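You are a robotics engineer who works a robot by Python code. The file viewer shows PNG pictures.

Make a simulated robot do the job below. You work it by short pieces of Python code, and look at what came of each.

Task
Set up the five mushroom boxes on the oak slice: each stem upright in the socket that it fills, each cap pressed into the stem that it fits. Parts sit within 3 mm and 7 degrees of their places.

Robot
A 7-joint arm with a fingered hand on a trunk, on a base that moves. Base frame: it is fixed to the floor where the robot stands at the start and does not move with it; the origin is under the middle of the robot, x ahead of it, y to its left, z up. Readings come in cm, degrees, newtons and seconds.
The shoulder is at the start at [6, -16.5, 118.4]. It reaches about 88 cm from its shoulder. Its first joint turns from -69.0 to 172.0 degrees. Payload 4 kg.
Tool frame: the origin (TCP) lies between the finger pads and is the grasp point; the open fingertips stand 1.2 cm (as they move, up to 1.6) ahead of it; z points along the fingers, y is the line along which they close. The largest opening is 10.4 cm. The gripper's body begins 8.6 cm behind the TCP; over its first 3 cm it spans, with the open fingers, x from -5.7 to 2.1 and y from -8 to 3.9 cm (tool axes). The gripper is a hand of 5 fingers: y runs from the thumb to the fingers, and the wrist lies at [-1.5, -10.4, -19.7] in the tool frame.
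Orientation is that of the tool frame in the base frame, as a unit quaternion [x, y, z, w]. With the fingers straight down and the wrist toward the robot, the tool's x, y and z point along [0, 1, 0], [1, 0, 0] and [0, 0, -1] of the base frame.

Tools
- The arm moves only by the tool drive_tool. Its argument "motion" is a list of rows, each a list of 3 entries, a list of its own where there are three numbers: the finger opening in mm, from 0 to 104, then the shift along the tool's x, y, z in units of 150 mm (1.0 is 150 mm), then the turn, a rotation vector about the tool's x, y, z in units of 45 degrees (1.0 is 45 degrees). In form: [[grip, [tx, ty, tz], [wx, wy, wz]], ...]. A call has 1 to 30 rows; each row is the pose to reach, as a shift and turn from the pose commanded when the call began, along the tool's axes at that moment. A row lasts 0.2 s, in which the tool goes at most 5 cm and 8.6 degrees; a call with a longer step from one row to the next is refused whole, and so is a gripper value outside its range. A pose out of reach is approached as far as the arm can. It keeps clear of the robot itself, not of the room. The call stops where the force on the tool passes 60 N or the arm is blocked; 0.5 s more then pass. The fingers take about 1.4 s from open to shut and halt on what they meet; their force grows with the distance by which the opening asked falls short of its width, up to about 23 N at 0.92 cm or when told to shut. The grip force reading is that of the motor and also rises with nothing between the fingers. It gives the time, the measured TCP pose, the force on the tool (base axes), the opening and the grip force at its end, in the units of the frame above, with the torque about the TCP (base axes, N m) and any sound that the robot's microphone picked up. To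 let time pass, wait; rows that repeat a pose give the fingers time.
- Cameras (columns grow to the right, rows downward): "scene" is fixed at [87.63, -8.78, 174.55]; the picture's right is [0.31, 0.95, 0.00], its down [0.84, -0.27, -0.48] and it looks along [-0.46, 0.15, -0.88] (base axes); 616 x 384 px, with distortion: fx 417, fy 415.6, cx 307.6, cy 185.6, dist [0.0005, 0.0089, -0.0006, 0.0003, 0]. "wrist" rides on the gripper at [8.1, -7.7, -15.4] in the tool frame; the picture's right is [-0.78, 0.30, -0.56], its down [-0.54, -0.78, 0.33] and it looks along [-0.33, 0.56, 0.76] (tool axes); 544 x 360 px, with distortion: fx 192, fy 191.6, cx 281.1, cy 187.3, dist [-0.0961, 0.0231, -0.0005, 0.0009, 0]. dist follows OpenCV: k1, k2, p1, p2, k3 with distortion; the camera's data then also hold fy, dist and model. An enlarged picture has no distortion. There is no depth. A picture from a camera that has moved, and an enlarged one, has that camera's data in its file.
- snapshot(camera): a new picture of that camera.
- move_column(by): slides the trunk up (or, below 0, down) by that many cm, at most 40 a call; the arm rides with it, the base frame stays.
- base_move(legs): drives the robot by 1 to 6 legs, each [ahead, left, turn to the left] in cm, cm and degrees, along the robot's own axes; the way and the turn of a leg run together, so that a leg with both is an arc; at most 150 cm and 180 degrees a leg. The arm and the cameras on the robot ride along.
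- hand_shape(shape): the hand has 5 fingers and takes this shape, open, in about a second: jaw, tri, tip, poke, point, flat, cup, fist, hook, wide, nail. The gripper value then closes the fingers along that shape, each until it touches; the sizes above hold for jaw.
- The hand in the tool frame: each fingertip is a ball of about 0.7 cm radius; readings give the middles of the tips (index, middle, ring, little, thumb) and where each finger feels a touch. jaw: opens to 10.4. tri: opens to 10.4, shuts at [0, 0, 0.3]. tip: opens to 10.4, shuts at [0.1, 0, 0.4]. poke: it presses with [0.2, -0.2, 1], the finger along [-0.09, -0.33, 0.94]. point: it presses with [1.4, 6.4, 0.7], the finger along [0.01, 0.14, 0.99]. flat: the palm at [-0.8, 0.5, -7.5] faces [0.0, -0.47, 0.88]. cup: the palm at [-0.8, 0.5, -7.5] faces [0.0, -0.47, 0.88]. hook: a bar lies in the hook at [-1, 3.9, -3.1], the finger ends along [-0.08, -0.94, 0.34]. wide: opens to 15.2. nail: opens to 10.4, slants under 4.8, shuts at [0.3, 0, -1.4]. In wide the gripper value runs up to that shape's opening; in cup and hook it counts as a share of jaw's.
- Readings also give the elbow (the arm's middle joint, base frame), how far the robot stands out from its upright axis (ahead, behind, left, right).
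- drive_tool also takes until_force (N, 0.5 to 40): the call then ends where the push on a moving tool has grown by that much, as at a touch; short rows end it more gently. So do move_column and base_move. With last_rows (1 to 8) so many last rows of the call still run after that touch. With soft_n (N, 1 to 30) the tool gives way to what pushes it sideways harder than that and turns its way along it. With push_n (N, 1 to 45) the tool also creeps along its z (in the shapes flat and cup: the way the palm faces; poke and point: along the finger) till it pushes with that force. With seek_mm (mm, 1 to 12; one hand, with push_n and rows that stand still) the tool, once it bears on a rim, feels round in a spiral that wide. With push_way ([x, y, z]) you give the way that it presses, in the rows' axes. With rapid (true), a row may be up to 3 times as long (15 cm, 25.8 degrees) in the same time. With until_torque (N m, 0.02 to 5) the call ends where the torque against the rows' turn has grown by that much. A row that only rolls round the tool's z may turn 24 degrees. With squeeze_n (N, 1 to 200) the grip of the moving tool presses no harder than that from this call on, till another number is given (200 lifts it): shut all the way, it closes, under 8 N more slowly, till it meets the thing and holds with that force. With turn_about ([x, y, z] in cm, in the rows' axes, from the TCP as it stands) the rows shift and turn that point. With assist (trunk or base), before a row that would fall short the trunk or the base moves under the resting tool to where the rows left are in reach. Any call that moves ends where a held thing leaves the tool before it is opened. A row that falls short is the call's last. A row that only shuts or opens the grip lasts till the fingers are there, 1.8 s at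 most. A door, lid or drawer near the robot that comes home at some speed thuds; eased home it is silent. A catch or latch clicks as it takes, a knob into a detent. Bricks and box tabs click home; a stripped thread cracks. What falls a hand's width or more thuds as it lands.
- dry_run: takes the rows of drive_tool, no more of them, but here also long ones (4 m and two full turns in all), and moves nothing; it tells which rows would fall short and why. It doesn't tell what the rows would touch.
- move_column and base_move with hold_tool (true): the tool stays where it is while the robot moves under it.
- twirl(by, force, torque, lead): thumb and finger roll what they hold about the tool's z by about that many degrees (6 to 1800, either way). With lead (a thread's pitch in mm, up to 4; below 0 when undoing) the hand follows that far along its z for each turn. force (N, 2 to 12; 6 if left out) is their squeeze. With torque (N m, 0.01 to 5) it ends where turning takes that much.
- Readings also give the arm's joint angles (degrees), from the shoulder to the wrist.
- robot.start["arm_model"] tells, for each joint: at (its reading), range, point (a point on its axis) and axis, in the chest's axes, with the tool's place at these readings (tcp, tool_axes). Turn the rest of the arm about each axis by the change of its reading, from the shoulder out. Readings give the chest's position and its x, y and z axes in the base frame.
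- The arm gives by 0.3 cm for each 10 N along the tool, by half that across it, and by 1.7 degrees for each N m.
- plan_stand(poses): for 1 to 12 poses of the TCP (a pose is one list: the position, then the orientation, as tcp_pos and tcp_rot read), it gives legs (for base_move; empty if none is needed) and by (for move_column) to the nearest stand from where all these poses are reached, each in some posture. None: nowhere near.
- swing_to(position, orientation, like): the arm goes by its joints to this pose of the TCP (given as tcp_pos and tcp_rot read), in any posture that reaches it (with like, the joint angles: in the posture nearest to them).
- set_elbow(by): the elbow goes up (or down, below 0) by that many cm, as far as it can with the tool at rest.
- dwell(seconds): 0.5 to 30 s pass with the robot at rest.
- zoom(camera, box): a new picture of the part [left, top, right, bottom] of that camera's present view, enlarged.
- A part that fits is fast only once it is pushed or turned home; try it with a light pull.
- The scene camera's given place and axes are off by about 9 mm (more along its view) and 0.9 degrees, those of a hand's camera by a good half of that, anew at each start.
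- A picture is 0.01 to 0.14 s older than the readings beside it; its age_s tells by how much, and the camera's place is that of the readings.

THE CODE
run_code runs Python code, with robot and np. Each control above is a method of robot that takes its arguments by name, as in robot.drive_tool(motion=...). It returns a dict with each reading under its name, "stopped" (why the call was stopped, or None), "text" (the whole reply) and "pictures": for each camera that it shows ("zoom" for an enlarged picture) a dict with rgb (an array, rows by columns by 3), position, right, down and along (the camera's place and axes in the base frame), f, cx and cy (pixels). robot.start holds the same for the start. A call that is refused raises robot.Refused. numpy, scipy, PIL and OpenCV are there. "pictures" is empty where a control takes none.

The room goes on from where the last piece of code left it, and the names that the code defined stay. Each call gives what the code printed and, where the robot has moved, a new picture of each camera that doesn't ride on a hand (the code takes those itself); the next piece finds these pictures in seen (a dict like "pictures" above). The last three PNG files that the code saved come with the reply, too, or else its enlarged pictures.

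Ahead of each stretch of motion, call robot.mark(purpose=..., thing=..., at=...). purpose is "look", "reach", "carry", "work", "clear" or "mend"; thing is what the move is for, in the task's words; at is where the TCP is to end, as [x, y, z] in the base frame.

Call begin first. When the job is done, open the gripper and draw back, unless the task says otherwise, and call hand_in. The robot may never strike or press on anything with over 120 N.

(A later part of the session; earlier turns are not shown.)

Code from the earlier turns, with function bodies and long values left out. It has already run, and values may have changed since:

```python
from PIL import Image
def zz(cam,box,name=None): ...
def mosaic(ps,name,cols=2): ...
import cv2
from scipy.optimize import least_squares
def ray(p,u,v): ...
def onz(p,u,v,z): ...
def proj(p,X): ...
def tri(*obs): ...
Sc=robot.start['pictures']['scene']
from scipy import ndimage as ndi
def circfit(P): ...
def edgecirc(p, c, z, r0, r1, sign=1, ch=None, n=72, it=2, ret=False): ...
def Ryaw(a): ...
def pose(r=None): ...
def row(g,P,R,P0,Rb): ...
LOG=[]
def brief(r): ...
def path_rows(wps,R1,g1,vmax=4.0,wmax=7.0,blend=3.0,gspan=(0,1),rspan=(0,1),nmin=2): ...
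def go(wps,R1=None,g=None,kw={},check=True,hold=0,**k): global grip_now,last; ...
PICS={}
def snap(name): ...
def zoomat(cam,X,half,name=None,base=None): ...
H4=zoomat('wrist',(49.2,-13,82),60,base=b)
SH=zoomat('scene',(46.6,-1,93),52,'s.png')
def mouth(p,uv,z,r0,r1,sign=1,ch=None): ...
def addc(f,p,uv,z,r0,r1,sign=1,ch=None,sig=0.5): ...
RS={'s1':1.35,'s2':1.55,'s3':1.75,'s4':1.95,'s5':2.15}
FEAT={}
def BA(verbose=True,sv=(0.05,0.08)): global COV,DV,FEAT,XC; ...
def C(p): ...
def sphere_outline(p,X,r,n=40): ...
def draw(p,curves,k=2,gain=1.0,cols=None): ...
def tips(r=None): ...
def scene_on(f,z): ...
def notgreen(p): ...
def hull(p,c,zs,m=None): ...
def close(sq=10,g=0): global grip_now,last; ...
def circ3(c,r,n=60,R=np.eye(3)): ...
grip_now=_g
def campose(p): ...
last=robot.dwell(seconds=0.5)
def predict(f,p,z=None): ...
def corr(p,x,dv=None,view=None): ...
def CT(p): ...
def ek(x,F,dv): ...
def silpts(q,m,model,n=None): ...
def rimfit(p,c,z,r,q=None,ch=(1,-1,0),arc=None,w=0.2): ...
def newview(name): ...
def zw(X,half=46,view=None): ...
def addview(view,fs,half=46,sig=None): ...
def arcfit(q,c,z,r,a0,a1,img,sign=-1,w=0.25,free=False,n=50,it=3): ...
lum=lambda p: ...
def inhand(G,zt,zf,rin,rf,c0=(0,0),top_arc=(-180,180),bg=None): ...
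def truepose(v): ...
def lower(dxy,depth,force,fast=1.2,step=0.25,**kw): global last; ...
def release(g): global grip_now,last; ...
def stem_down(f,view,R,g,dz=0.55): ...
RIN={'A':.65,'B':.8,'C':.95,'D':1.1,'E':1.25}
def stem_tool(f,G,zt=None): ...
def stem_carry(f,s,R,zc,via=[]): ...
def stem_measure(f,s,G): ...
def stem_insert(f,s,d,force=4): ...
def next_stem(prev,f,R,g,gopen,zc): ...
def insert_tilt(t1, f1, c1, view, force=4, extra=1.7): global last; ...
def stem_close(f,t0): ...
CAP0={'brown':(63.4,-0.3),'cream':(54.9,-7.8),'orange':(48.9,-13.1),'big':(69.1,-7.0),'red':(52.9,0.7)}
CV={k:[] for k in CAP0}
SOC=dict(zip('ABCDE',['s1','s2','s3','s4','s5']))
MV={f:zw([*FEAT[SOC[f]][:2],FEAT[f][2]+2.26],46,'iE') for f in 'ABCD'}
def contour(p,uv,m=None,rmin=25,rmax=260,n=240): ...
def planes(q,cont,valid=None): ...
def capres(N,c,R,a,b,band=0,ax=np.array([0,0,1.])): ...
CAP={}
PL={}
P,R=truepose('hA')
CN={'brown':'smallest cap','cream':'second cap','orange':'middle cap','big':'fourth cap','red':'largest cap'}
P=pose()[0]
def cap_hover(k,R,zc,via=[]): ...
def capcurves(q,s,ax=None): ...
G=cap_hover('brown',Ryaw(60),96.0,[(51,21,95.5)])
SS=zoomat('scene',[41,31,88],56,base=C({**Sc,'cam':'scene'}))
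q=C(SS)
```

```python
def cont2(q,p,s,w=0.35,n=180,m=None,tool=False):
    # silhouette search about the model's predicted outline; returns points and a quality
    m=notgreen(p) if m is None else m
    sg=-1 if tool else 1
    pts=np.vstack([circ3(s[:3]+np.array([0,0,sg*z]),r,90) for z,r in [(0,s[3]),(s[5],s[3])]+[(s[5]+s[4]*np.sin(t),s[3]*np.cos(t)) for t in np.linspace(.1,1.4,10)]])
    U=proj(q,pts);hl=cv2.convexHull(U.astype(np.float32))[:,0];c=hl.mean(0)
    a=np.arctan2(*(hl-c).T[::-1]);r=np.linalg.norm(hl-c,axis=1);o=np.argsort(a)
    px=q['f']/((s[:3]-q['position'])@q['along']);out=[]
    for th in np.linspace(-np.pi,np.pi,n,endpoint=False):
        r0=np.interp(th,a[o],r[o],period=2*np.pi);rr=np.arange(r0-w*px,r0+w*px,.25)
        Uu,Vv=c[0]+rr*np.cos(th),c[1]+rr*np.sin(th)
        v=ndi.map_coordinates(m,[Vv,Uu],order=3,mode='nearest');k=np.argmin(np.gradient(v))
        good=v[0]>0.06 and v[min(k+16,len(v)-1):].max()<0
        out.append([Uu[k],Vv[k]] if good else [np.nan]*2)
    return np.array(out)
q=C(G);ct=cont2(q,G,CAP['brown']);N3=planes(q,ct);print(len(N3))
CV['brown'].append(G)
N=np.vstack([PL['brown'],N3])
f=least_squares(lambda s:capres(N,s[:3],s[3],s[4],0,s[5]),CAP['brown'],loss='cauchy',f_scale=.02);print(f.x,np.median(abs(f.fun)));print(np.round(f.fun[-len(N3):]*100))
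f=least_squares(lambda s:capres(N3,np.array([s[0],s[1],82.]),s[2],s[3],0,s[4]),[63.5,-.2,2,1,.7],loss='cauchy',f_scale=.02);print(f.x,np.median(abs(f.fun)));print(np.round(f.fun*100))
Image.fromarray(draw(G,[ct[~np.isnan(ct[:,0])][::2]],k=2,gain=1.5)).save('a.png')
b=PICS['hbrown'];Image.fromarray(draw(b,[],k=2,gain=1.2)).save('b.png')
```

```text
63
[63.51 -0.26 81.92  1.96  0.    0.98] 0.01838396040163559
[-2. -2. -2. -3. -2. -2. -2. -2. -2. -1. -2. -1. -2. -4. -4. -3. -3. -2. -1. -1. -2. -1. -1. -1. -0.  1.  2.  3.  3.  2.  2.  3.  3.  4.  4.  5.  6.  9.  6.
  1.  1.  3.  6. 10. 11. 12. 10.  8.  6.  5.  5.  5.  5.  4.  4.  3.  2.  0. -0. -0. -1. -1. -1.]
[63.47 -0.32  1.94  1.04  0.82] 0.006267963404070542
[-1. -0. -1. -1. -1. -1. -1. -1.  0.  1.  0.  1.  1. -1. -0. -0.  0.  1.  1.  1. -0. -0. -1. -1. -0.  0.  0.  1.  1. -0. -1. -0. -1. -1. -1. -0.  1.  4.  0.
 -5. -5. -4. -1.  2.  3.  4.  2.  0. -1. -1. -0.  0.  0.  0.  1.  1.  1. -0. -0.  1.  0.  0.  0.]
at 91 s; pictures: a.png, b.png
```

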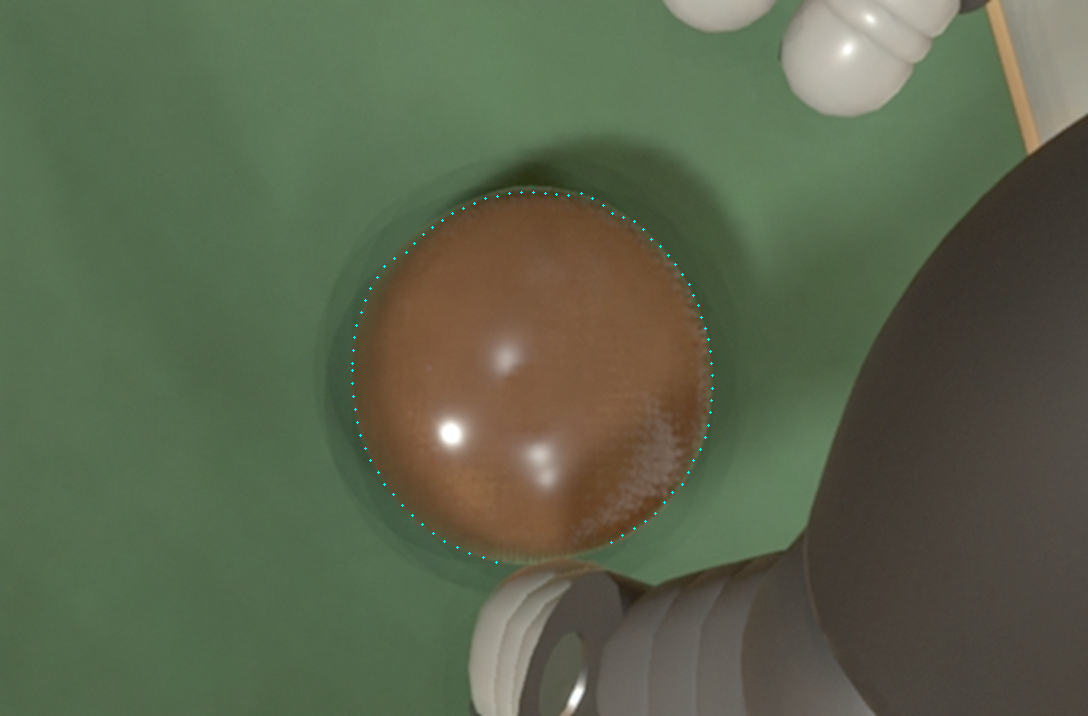

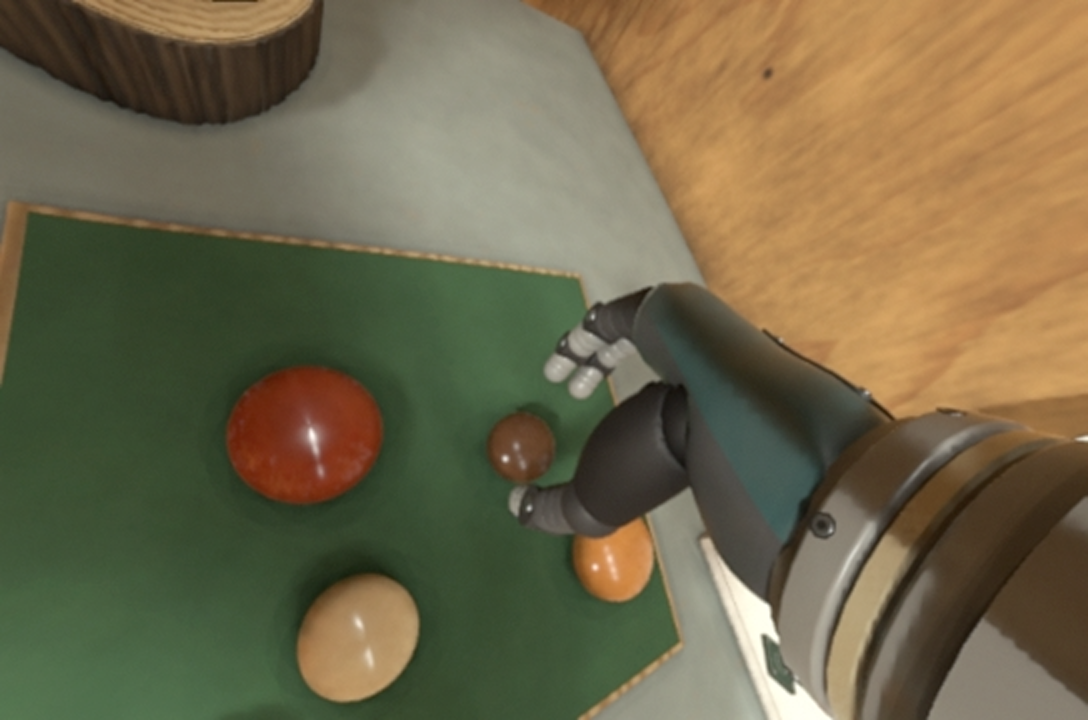

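```python
ims=[]
for k,h in (('big',46),('cream',56),('red',66)):
    p=zw([CAP[k][0],CAP[k][1],82.8],h,'hbrown');CV[k].append(p);q=C(p)
    s0=CAP[k].copy();s0[4]=1.3;s0[5]=.8;s0[2]=82
    ct=cont2(q,p,s0,w=.5);Nn=planes(q,ct);N=np.vstack([PL[k],Nn]);PL[k]=N
    f=least_squares(lambda s:capres(N,s[:3],s[3],s[4],0,s[5]),s0,loss='cauchy',f_scale=.02);print(k,f.x,np.median(abs(f.fun)));CAP[k]=f.x
    ims.append(draw(p,capcurves(q,f.x),k=1,gain=1.3))
p=zw([CAP['big'][0],CAP['big'][1],82.8],30,'hbrown');ims.append(draw(p,[],k=1,gain=1.6))
mosaic(ims,'a.png')
```

```text
big [69.07 -6.89 81.98  2.78  1.26  0.81] 0.010105781180486773
cream [55.03 -7.73 81.88  2.22  0.07  1.16] 0.008744988221483396
red [53.03  0.66 82.27  3.04  2.34  0.03] 0.014701908951963105
at 91 s; pictures: a.png
```

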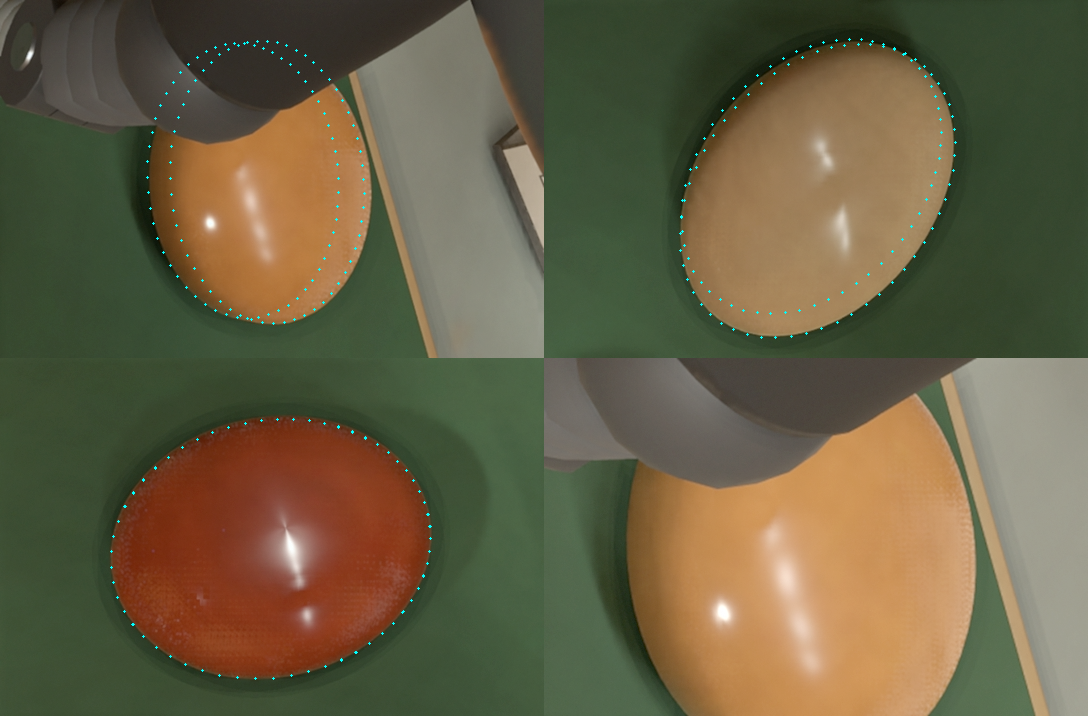

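```python
CAP['brown']=np.array([63.5,-.25,82.0,1.98,1.0,.78])
for k in ('cream','orange','big','red'): CAP[k][2]=82.0;CAP[k][5]=.8;CAP[k][4]=.46*CAP[k][3]
CAP['cream'][3]=2.26;CAP['red'][3]=3.01
def captool(k,G,z=None,m=None,c0=None,name=None):
    # rim-bottom centre of the cap in the tool frame
    P,R=truepose(G['view']);s=CAP[k].copy();c=R.T@(s[:3]-P) if c0 is None else np.array(c0)
    if z is not None: c[2]=z
    q=CT(G);s[:3]=c
    ct=cont2(q,G,s,w=.4,m=m,tool=True);N=planes(q,ct);up=np.array([0,0,-1.])
    f=least_squares(lambda x:capres(N,np.array([x[0],x[1],c[2]]),s[3],s[4],0,s[5],up),c[:2],loss='cauchy',f_scale=.02)
    c1=np.array([*f.x,c[2]]);print(k,'predicted',c,'seen',c1,'n',len(N),'e %.3f'%np.median(abs(f.fun)))
    im=draw(G,[ct[~np.isnan(ct[:,0])][::2],proj(q,circ3(c1,s[3])),proj(q,circ3(c1+up*s[5],s[3]))],k=2,gain=1.5,cols=[(0,255,255),(255,0,255),(255,0,255)])
    if name: Image.fromarray(im).save(name)
    return c1
def cap_down(k,G,R):
    c=captool(k,G);P,Rr=pose();Rt=truepose(G['view'])[1]
    tgt=P+Rt@c+[0,0,0.72]-R@np.array([0.0,-0.1,0])
    go([(tgt[0],tgt[1],(tgt[2]+2*P[2])/3),tgt],R,vmax=1.5)
    v='g'+k;newview(v);G=zw([CAP[k][0],CAP[k][1],82.8],50,v);return G,captool(k,G,name='a.png')
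G,c0=cap_down('brown',G,Ryaw(60))
```

```text
brown predicted [-0.05 -0.06  3.99] seen [-0.09 -0.13  3.99] n 62 e 0.019
t 92.2 tcp [63.5, -0.43, 82.74] rot [0.26, 0.966, 0.002, 0.002] F [0.2, -0.5, 0.2] M [0.0, -0.01, 0.01] w 5.57 gf 0.0 stopped None
gbrown cam-implied minus reading [-0.06  0.04  0.03]
brown predicted [0.06 0.15 0.76] seen [-0.03  0.05  0.76] n 40 e 0.008
at 92 s; pictures: scene, a.png
```

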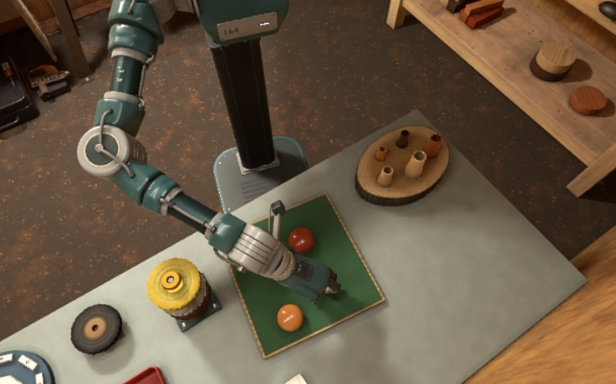

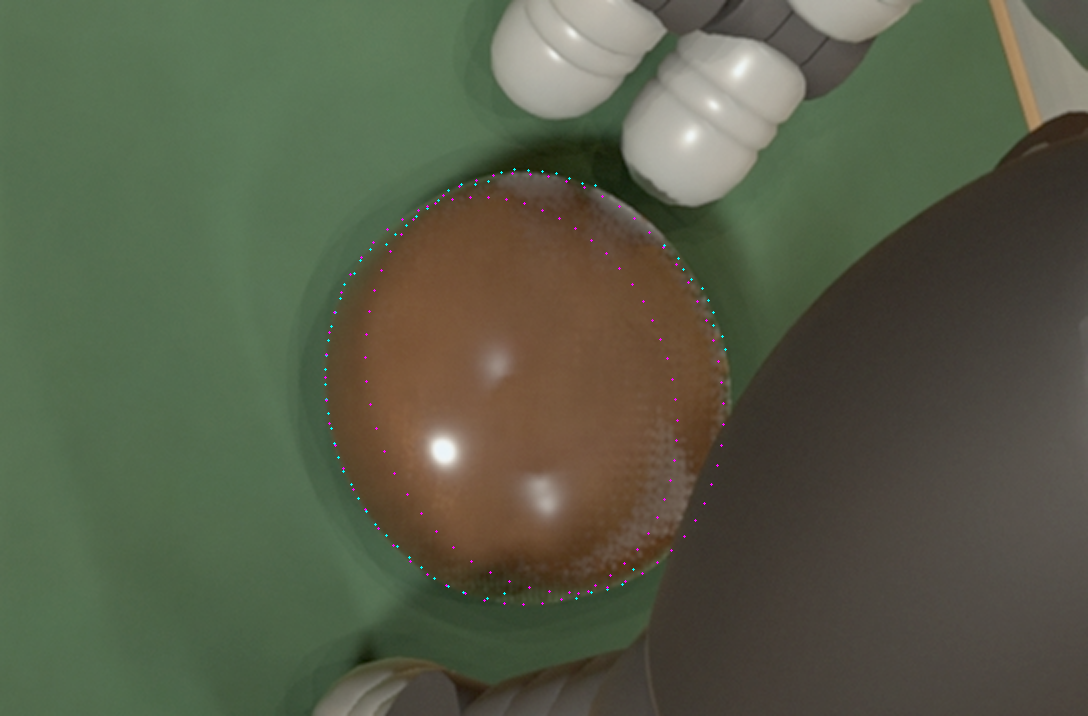

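```python
CH={}
def cap_close(k,c0,sq=14):
    close(sq);v='c'+k;newview(v);G=zw([CAP[k][0],CAP[k][1],82.8],50,v);CH[k]=captool(k,G,c0=c0,name='a.png');return G
Gc=cap_close('brown',c0)
```

```text
t 94.0 tcp [63.51, -0.45, 82.73] rot [0.26, 0.966, 0.001, 0.002] F [0.9, -0.3, 1.5] M [-0.02, 0.0, 0.02] w 3.39 gf 9.8 stopped None
[[0.77, 2.31, 0.35], [-0.97, 2.27, 0.39], [-2.53, -0.73, -5.99], [-3.64, -0.82, -6.61], [0.04, -2.41, 0.25]] ['touch: [[0.63, 1.75, 0.3], [-0.73, 1.93, 0.27], -, -, [-0.03, -2.05, 0.36]]']
cbrown cam-implied minus reading [-0.06  0.04  0.04]
brown predicted [-0.03  0.05  0.76] seen [-0.02  0.02  0.76] n 18 e 0.002
at 94 s; pictures: scene, a.png
```

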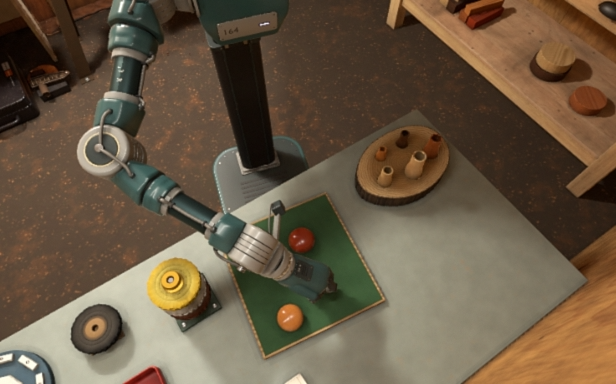

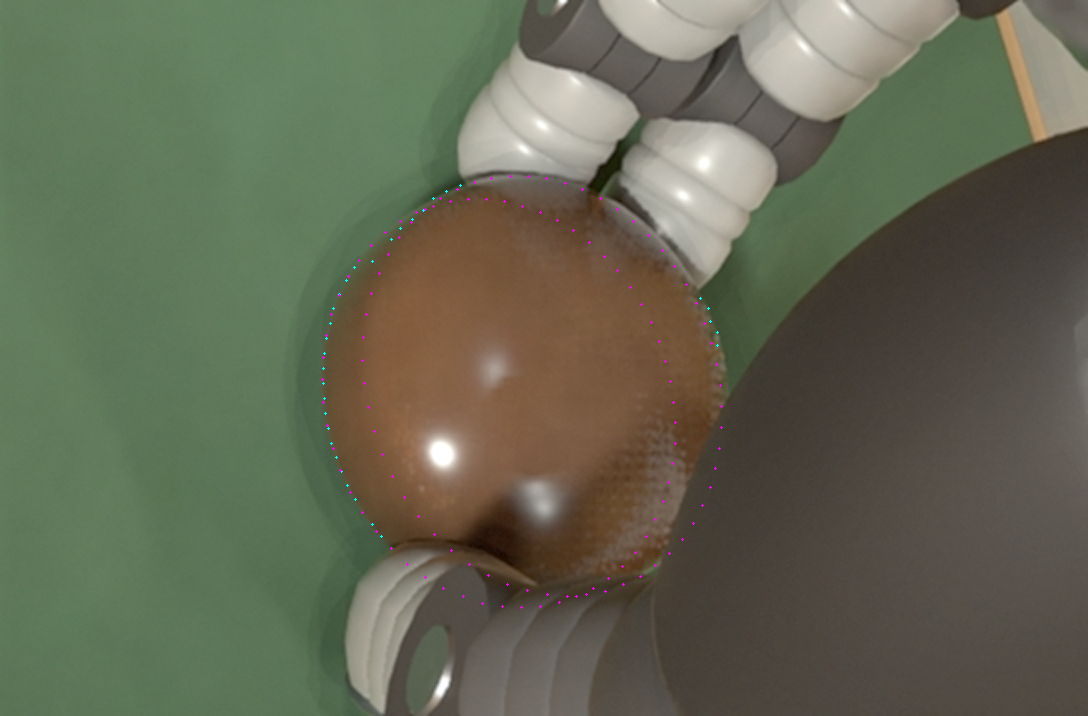

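```python
q=C(SS);TOP={}
for f in 'ABCDE':
    z=FEAT[f][2]+2.2;c=np.array([*FEAT[SOC[f]][:2],z])
    c1,r,e,_=arcfit(q,c,z,RIN[f],-180,180,lum(SS),1,0.2,free=True)
    o=tri((C(MV[f]),*proj(C(MV[f]),arcfit(C(MV[f]),c,z,RIN[f],-180,180,lum(MV[f]),1,0.25,free=True)[0])[0]),(q,*proj(q,c1)[0])) if f!='E' else None
    print(f,c,c1,round(r,2),o);TOP[f]=c1
def cap_carry(k,f,R,zc,h,via=[]):
    c=CH[k];tgt=TOP[f]+[0,0,h]-R@c
    robot.mark(purpose='carry',thing=CN[k],at=[float(tgt[0]),float(tgt[1]),float(tgt[2]-h+.1)])
    P=pose()[0];zc=max(zc,tgt[2]+1.2)
    go([(P[0],P[1],88.5)]+via+[(tgt[0],tgt[1],zc),tgt],R,vmax=3.8,blend=3.0,rspan=(0.12,0.9))
    v='p'+k;newview(v);G=zw(TOP[f]+[0,0,h/2],50,v);qt=CT(G);s=CAP[k]
    Image.fromarray(draw(G,[proj(qt,circ3(c,s[3])),proj(qt,circ3(c-[0,0,s[5]],s[3])),proj(C(G),circ3(TOP[f]+[0,0,.05],RIN[f]+.33)),proj(C(G),circ3(FEAT[SOC[f]],RS[SOC[f]]))],k=2,gain=1.4)).save('b.png');return G
G=cap_carry('brown','A',Ryaw(70),94.0,3.2,via=[(53,11,94.3)]);print(last['fingertips'])
```

```text
A [38.28 26.29 88.18] [38.35 26.28 88.18] 0.66 (array([38.41, 26.26, 88.28]), [np.float64(0.01), np.float64(0.01)])
B [36.12 33.16 88.84] [36.05 33.17 88.84] 0.81 (array([36.21, 33.02, 89.13]), [np.float64(0.01), np.float64(0.01)])
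C [45.16 24.45 89.74] [45.15 24.44 89.74] 0.96 (array([45.18, 24.45, 89.78]), [np.float64(0.02), np.float64(0.02)])
D [40.92 38.84 90.71] [40.83 38.85 90.71] 1.11 (array([40.92, 38.72, 90.85]), [np.float64(0.04), np.float64(0.04)])
E [44.87 32.28 91.72] [44.8  32.26 91.72] 1.26 None
t 97.9 tcp [38.17, 26.5, 92.25] rot [0.172, 0.985, 0.0, -0.002] F [0.0, 0.5, -0.9] M [0.02, 0.0, 0.0] w 3.29 gf 14.2 stopped None
pbrown cam-implied minus reading [ 0.04 -0.11  0.1 ]
[[0.77, 2.31, 0.35], [-0.97, 2.27, 0.39], [-2.47, -0.45, -6.46], [-3.68, -0.54, -6.98], [-0.03, -2.38, 0.32]]
at 98 s; pictures: scene, b.png
```

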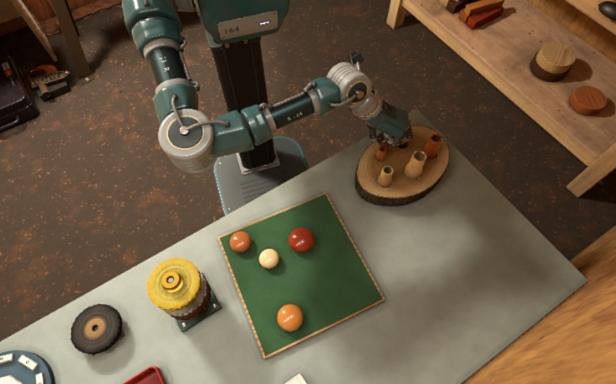

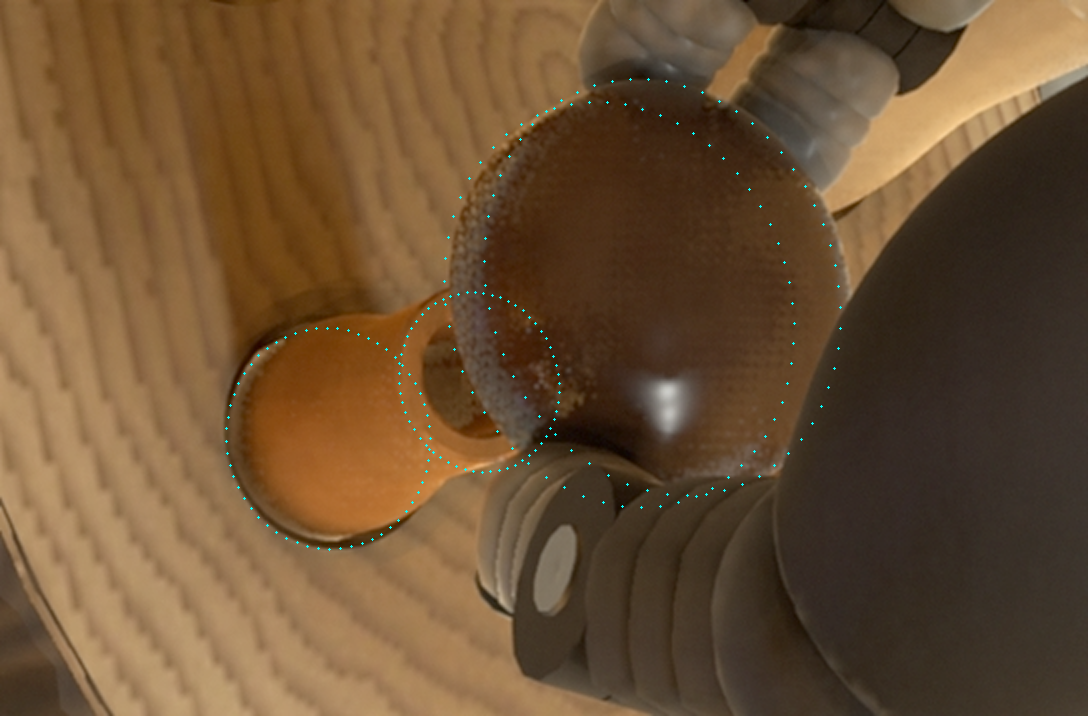

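```python
def gradmag(p,s=0.9):
    g=ndi.gaussian_filter(np.sqrt(p['rgb'].astype(float)),(s,s,0));return np.sqrt(sum(ndi.sobel(g[...,k],a)**2 for k in range(3) for a in (0,1)))
def arcg(q,gm,c,r,angs,w=0.18):
    P=[];rr=np.linspace(r-w,r+w,90)
    for a in np.radians(angs):
        X=np.c_[c[0]+rr*np.cos(a),c[1]+rr*np.sin(a),np.full(90,c[2])];uv=proj(q,X)
        P.append(X[np.argmax(ndi.map_coordinates(gm,[uv[:,1],uv[:,0]],order=3))])
    P=np.array(P);ff=least_squares(lambda s_:np.linalg.norm(P[:,:2]-s_,axis=1)-r,c[:2],loss='cauchy',f_scale=.015)
    return np.array([*ff.x,c[2]]),np.median(abs(ff.fun)),P
def cap_measure(k,f,G,span=60):
    qt=CT(G);P,R=truepose(G['view']);m=R.T@(TOP[f]+[0,0,.05]-P);gm=gradmag(G);c=CH[k];s=CAP[k]
    m1,r,e,P1=arcfit(qt,m,m[2],RIN[f]+.03,-43-span,-43+span,lum(G),1,0.22);print('mouth predicted',m,'seen',m1,'e %.3f'%e)
    so=R.T@(FEAT[SOC[f]]-P)
    s1,r,e,P4=arcfit(qt,so,so[2],RS[SOC[f]]+.08,-43-70,-43+70,lum(G),1,0.25);print('socket predicted',so,'seen',s1,'e %.3f'%e)
    c1,e,P2=arcg(qt,gm,c,s[3],np.linspace(-65,40,50));print('cap lower rim',c,c1,'e %.3f'%e)
    Image.fromarray(draw(G,[proj(qt,P1),proj(qt,P2),proj(qt,P4),proj(qt,circ3(m1,RIN[f]+.33)),proj(qt,circ3(c1,s[3])),proj(qt,circ3(c1-[0,0,s[5]],s[3]))],k=2,gain=1.4,cols=[(0,255,255)]*3+[(255,0,255)]*3)).save('b.png')
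    print('move needed',R@(m1-c1));return m1,c1
m1,c1=cap_measure('brown','A',G)
```

```text
mouth predicted [-0.22 -0.1   4.07] seen [-0.16 -0.06  4.07] e 0.004
socket predicted [-0.16 -0.11  7.92] seen [-0.15 -0.    7.92] e 0.005
cap lower rim [-0.02  0.02  0.76] [-0.09 -0.    0.76] e 0.010
move needed [ 0.03 -0.08 -3.32]
at 98 s; pictures: b.png
```

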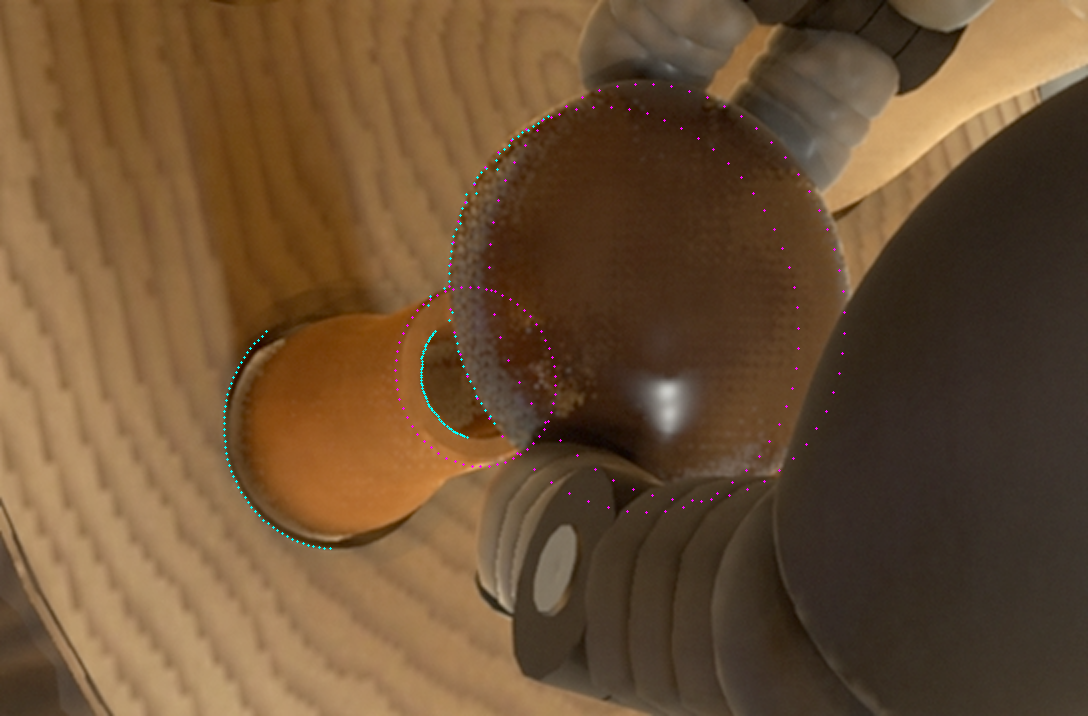

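```python
Pstart=pose()[0]
lower((0.07,-0.09),3.8,4,fast=1.5,step=0.2)
def cap_look(k,f,tag,name='a.png'):
    v=tag+k;newview(v);G=zw(TOP[f]+[0,0,-.5],50,v);qt=CT(G);s=CAP[k];c=CH[k]
    Image.fromarray(draw(G,[proj(qt,circ3(c,s[3])),proj(qt,circ3(c-[0,0,s[5]],s[3])),proj(C(G),circ3(FEAT[SOC[f]],RS[SOC[f]]))],k=2,gain=1.4)).save(name);return G
G=cap_look('brown','A','t');print(last['text'])
```

```text
t 101.3 tcp [38.18, 26.34, 88.94] rot [0.172, 0.985, 0.0, -0.002] F [-0.2, 0.0, 1.6] M [0.03, -0.03, -0.02] w 3.19 gf 13.5 stopped stopped in row 14: the force on the tool changed by as much as was asked; the commanded pose now lies on the row's line, as far along as the tool got
went [ 0.01 -0.16 -3.31] ['touch: [[0.74, 1.76, 0.26], [-0.79, 1.89, 0.34], -, -, [-0.21, -1.91, 0.2]]']
tbrown cam-implied minus reading [ 0.12 -0.1  -0.06]
time_s: 101.3
tcp_pos: [38.18, 26.34, 88.94]
tcp_rot: [0.172, 0.985, 0.0, -0.002]
ft_force: [-0.2, 0.0, 1.6]
moment: [0.03, -0.03, -0.02]
gripper_width: 3.19
grasp_force: 13.5
shape: tri
fingertips: [[0.8, 2.26, 0.42], [-0.97, 2.27, 0.39], [-2.47, -0.45, -6.46], [-3.68, -0.54, -6.98], [-0.1, -2.53, 0.23]]
touch: [[0.74, 1.76, 0.26], [-0.79, 1.89, 0.34], -, -, [-0.21, -1.91, 0.2]]
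joint angles: [73.8, 2.3, -92.6, 100.3, 53.9, -57.8, 34.0]
elbow: [38.6, -15.74, 109.75]
joints allow a turn about the tool's z of: [100.0, -110.0]
trunk travel left (down, up): [-68.6, 22.4]
robot x, y, heading: [0.01, 0.06, 0.0]
stands out: [45.5, 24.0, 32.0, 24.0]
chest position: [0.31, -0.04, 119.19]
chest axes: [[1.0, 0.0, -0.0024], [0.0, 1.0, 0.0005], [0.0024, -0.0005, 1.0]]
stopped in row 14: the force on the tool changed by as much as was asked; the commanded pose now lies on the row's line, as far along as the tool got
at 101 s; pictures: scene, a.png
```

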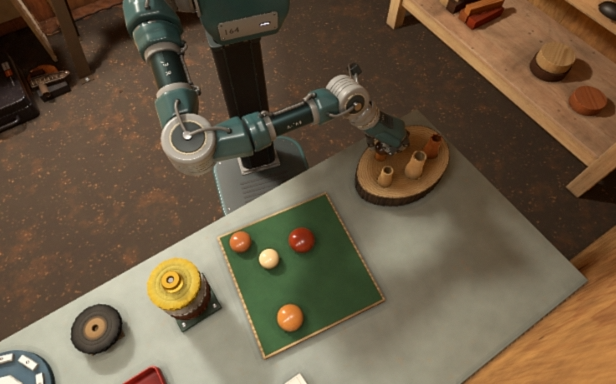

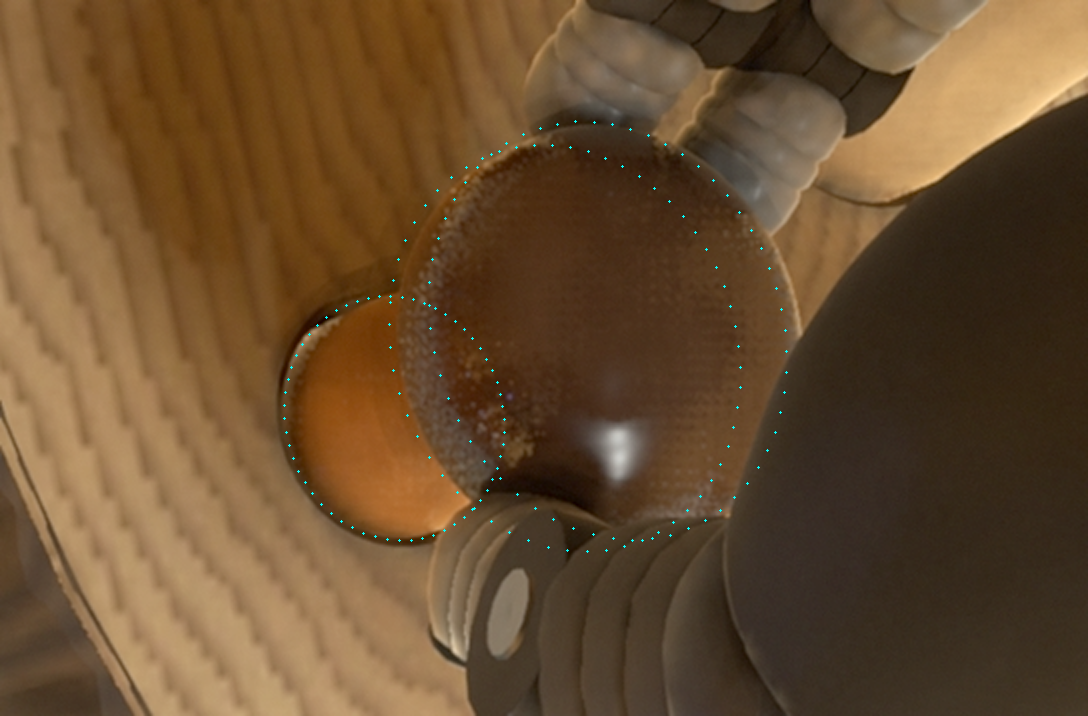

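```python
def press(k,force=18,depth=1.1,sq=22,step=0.1):
    global last
    P,R=pose();robot.mark(purpose='work',thing=CN[k],at=[float(P[0]),float(P[1]),float(P[2]-.2)])
    rows=[row(0,P-[0,0,d],R,P,R) for d in np.arange(step,depth+1e-6,step)]
    last=robot.drive_tool(motion=rows,until_force=force,squeeze_n=sq);LOG.append(last);brief(last)
    print('went',pose()[0]-P);print([l for l in last['text'].split('\n') if l.split(':')[0] not in ('time_s','tcp_pos','tcp_rot','ft_force','moment','gripper_width','grasp_force','shape','joint angles','elbow','stands out','chest position','chest axes','robot x, y, heading','trunk travel left (down, up)')]);print([k for k in last if k not in LOG[0]])
press('brown')
G=cap_look('brown','A','u')
```

```text
t 104.0 tcp [38.33, 26.4, 88.8] rot [0.172, 0.985, 0.004, -0.001] F [-0.4, -2.4, 18.1] M [-0.04, -0.01, -0.02] w 3.02 gf 22.2 stopped None
went [ 0.15  0.06 -0.14]
['fingertips: [[0.92, 2.06, 0.32], [-0.84, 2.19, 0.3], [-2.47, -0.45, -6.46], [-3.68, -0.54, -6.98], [-0.11, -2.32, 0.31]]', 'touch: [[0.72, 1.72, 0.3], [-0.75, 1.76, 0.32], -, -, [-0.07, -2.03, 0.27]]', "joints allow a turn about the tool's z of: [100.0, -110.0]", 'heard: snap']
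['touch', 'heard']
ubrown cam-implied minus reading [ 0.08 -0.1  -0.09]
at 104 s; pictures: scene, a.png
```

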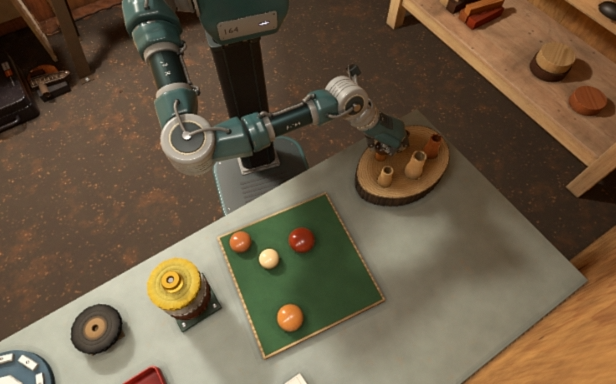

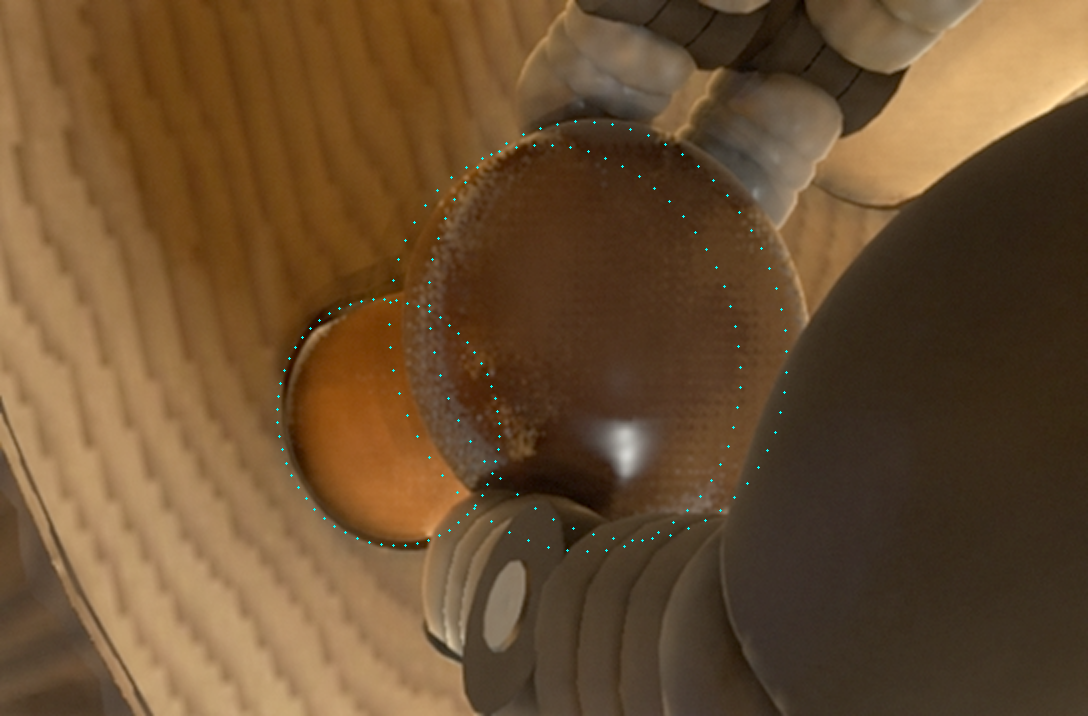

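```python
def ease_release(k,g,back,zc):
    global last,grip_now
    P=pose()[0];robot.mark(purpose='clear',thing=CN[k],at=[float(P[0]),float(P[1]),zc])
    last=robot.drive_tool(motion=[[0,[0,0,-back/15],[0,0,0]],[g,[0,0,-back/15],[0,0,0]]]);grip_now=g;LOG.append(last);brief(last)
ease_release('brown',52,0.85,94.5)
G=cap_hover('cream',Ryaw(60),95.0,[(45,11,94)])
c=captool('cream',G,name='a.png')
def slice_pic(name='b.png'):
    global SS
    SS=zoomat('scene',[41,31,88.5],56,base=C({**Sc,'cam':'scene'}));q=C(SS);cv=[]
    for k,f in zip(('brown','cream','orange','big','red'),'ABCDE'):
        X=np.array([*FEAT[SOC[f]][:2],TOP[f][2]+.1])
        cv+=[proj(q,circ3(X,CAP[k][3])),proj(q,circ3(X+[0,0,.8],CAP[k][3]))] if k in DONE else [proj(q,circ3(X-[0,0,.05],RIN[f]+.33))]
    Image.fromarray(draw(SS,cv,k=2,gain=1.3)).save(name)
DONE=['brown'];slice_pic()
```

```text
t 105.9 tcp [38.35, 26.18, 88.73] rot [0.173, 0.985, 0.0, -0.001] F [0.5, 0.4, -0.5] M [-0.01, 0.01, 0.0] w 5.28 gf 0.1 stopped None
t 110.4 tcp [55.08, -7.53, 85.88] rot [0.257, 0.966, 0.002, -0.003] F [0.0, 0.2, 0.4] M [-0.01, 0.02, 0.02] w 6.12 gf 0.0 stopped None
hcream cam-implied minus reading [ 0.06 -0.07  0.07]
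cream predicted [-0.04 -0.19  3.91] seen [-0.04 -0.24  3.91] n 62 e 0.015
at 110 s; pictures: scene, a.png, b.png
```

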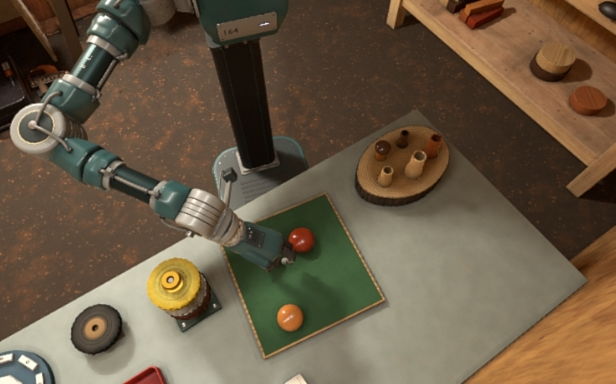

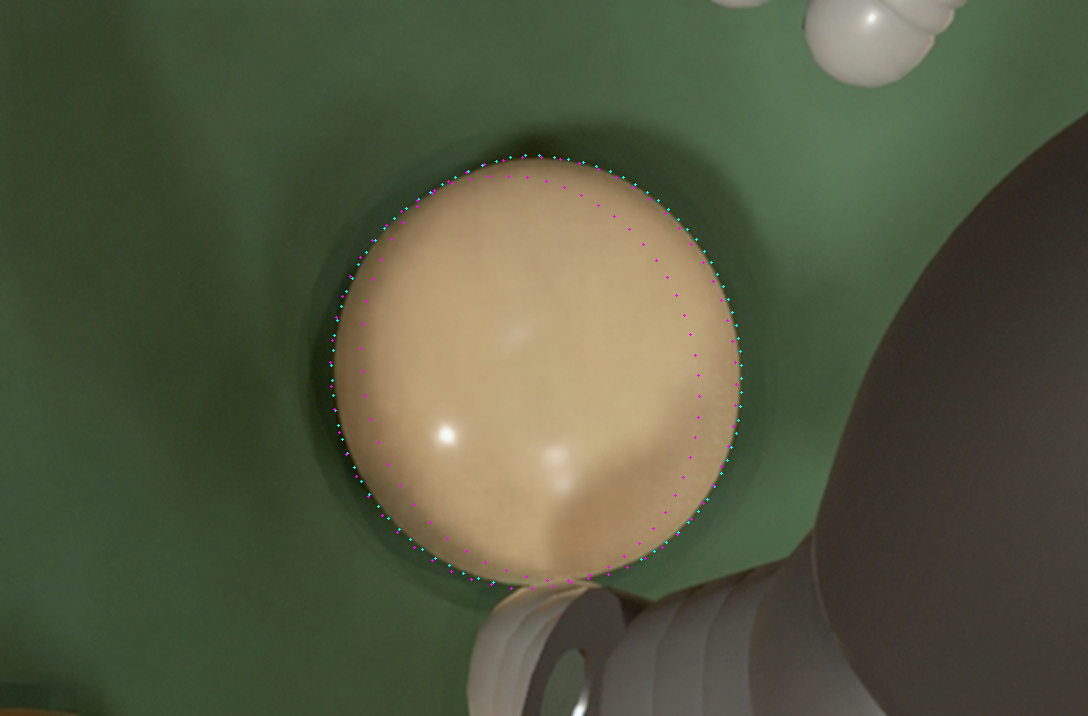

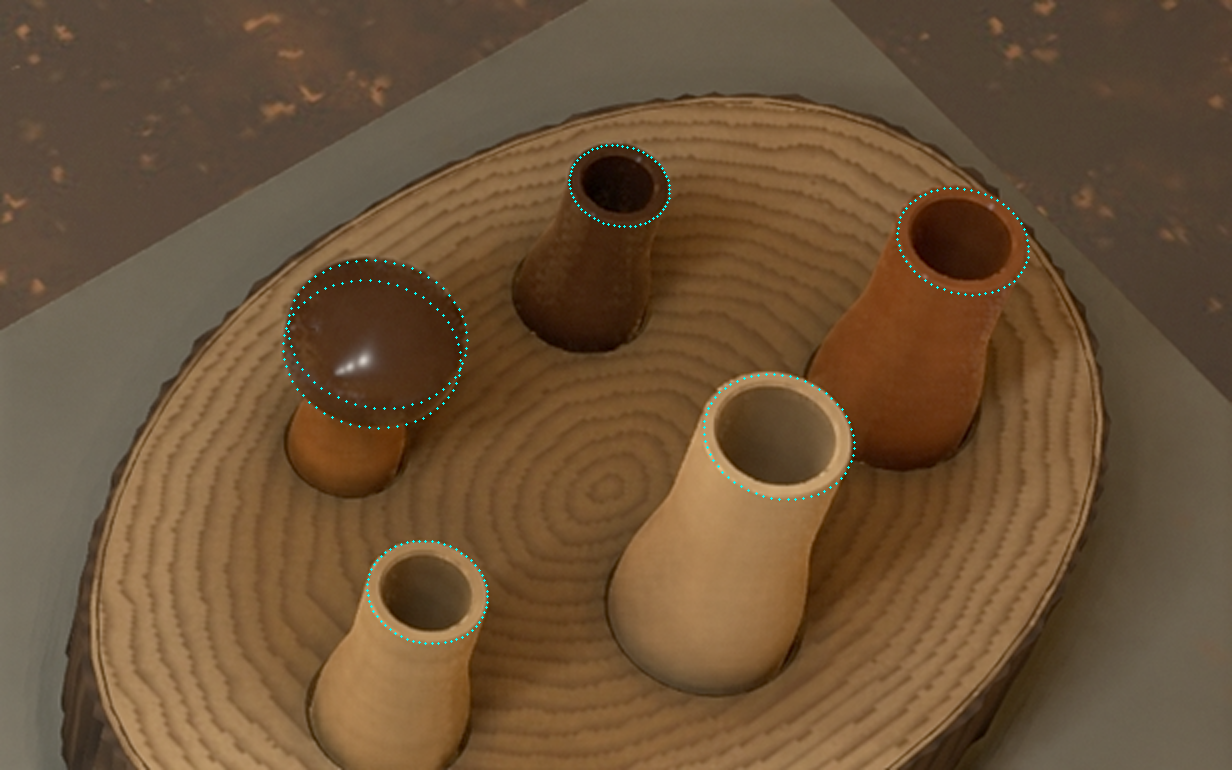

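```python
G,c0=cap_down('cream',G,Ryaw(60))
assert np.linalg.norm(c0[:2])<0.35
Gc=cap_close('cream',c0)
```

```text
cream predicted [-0.04 -0.19  3.91] seen [-0.04 -0.24  3.91] n 62 e 0.015
t 111.5 tcp [55.08, -7.74, 82.79] rot [0.257, 0.966, -0.002, 0.0] F [0.4, -0.5, -0.7] M [0.02, 0.02, -0.01] w 6.12 gf 0.1 stopped None
gcream cam-implied minus reading [ 0.03 -0.01 -0.03]
cream predicted [ 0.06 -0.02  0.77] seen [0.   0.01 0.77] n 47 e 0.008
t 113.2 tcp [55.09, -7.76, 82.84] rot [0.257, 0.966, -0.003, 0.0] F [-0.1, 0.3, -0.7] M [0.02, 0.0, 0.0] w 3.91 gf 13.8 stopped None
[[0.93, 2.6, 0.44], [-0.84, 2.65, 0.29], [-2.45, -0.64, -5.96], [-3.63, -0.8, -6.6], [0.0, -2.72, 0.23]] ['touch: [[0.84, 2.12, 0.36], [-0.82, 2.16, 0.35], -, -, [-0.07, -2.07, 0.25]]']
ccream cam-implied minus reading [ 0.03 -0.02 -0.03]
cream predicted [0.   0.01 0.77] seen [0.02 0.03 0.77] n 23 e 0.004
at 113 s; pictures: scene, a.png
```

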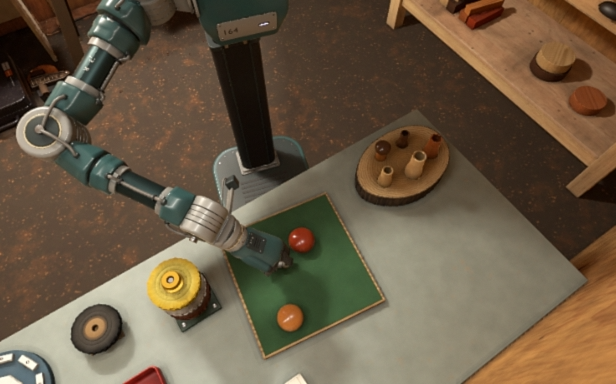

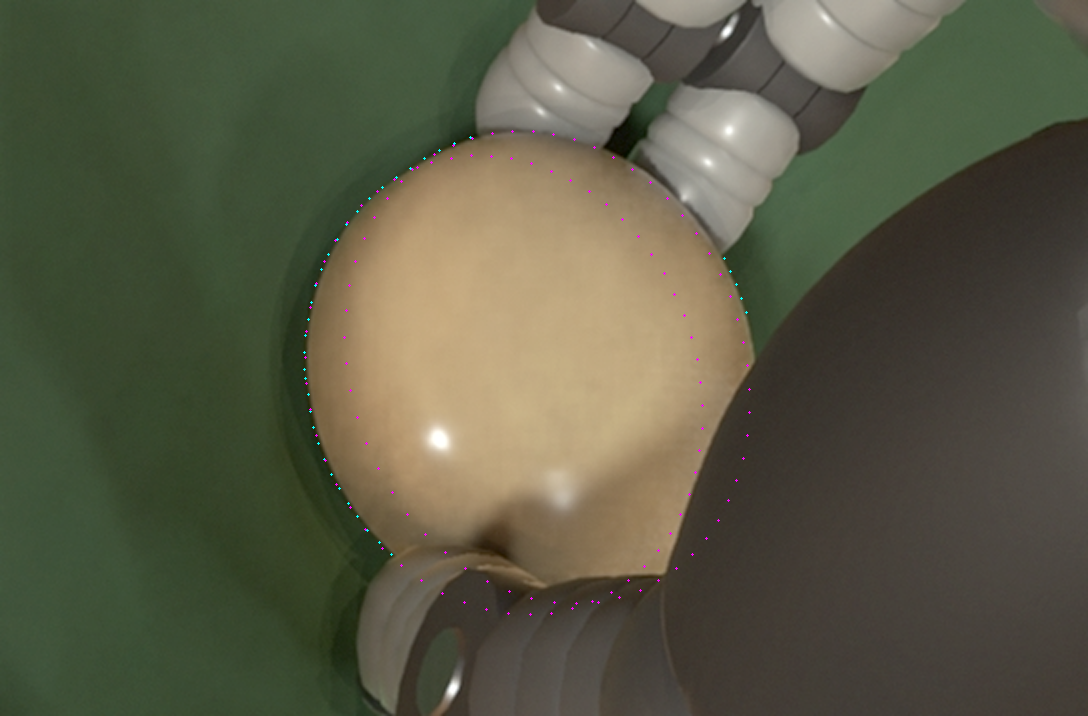

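```python
TOP['B']=np.array([36.11,33.14,88.95]);TOP['C']=np.array([45.17,24.45,89.76]);TOP['D']=np.array([40.88,38.8,90.76]);TOP['E']=np.array([44.83,32.26,91.75])
G=cap_carry('cream','B',Ryaw(85),94.8,3.4,via=[(47,10,94.8)]);print(last['fingertips'])
m1,c1=cap_measure('cream','B',G)
```

```text
t 117.9 tcp [36.24, 33.39, 93.01] rot [0.046, 0.999, 0.001, 0.002] F [-0.1, 0.1, -0.8] M [-0.02, 0.02, -0.02] w 3.81 gf 13.6 stopped None
pcream cam-implied minus reading [ 0.02 -0.13 -0.12]
[[0.9, 2.44, 0.41], [-0.84, 2.65, 0.29], [-2.49, -0.49, -6.49], [-3.72, -0.64, -7.03], [0.0, -2.72, 0.23]]
mouth predicted [ 0.14 -0.21  3.95] seen [ 0.08 -0.22  3.95] e 0.009
socket predicted [ 0.17 -0.2   8.57] seen [ 0.09 -0.12  8.57] e 0.005
cap lower rim [0.02 0.03 0.77] [0.02 0.01 0.77] e 0.004
move needed [-0.06 -0.21 -3.17]
at 118 s; pictures: scene, b.png
```

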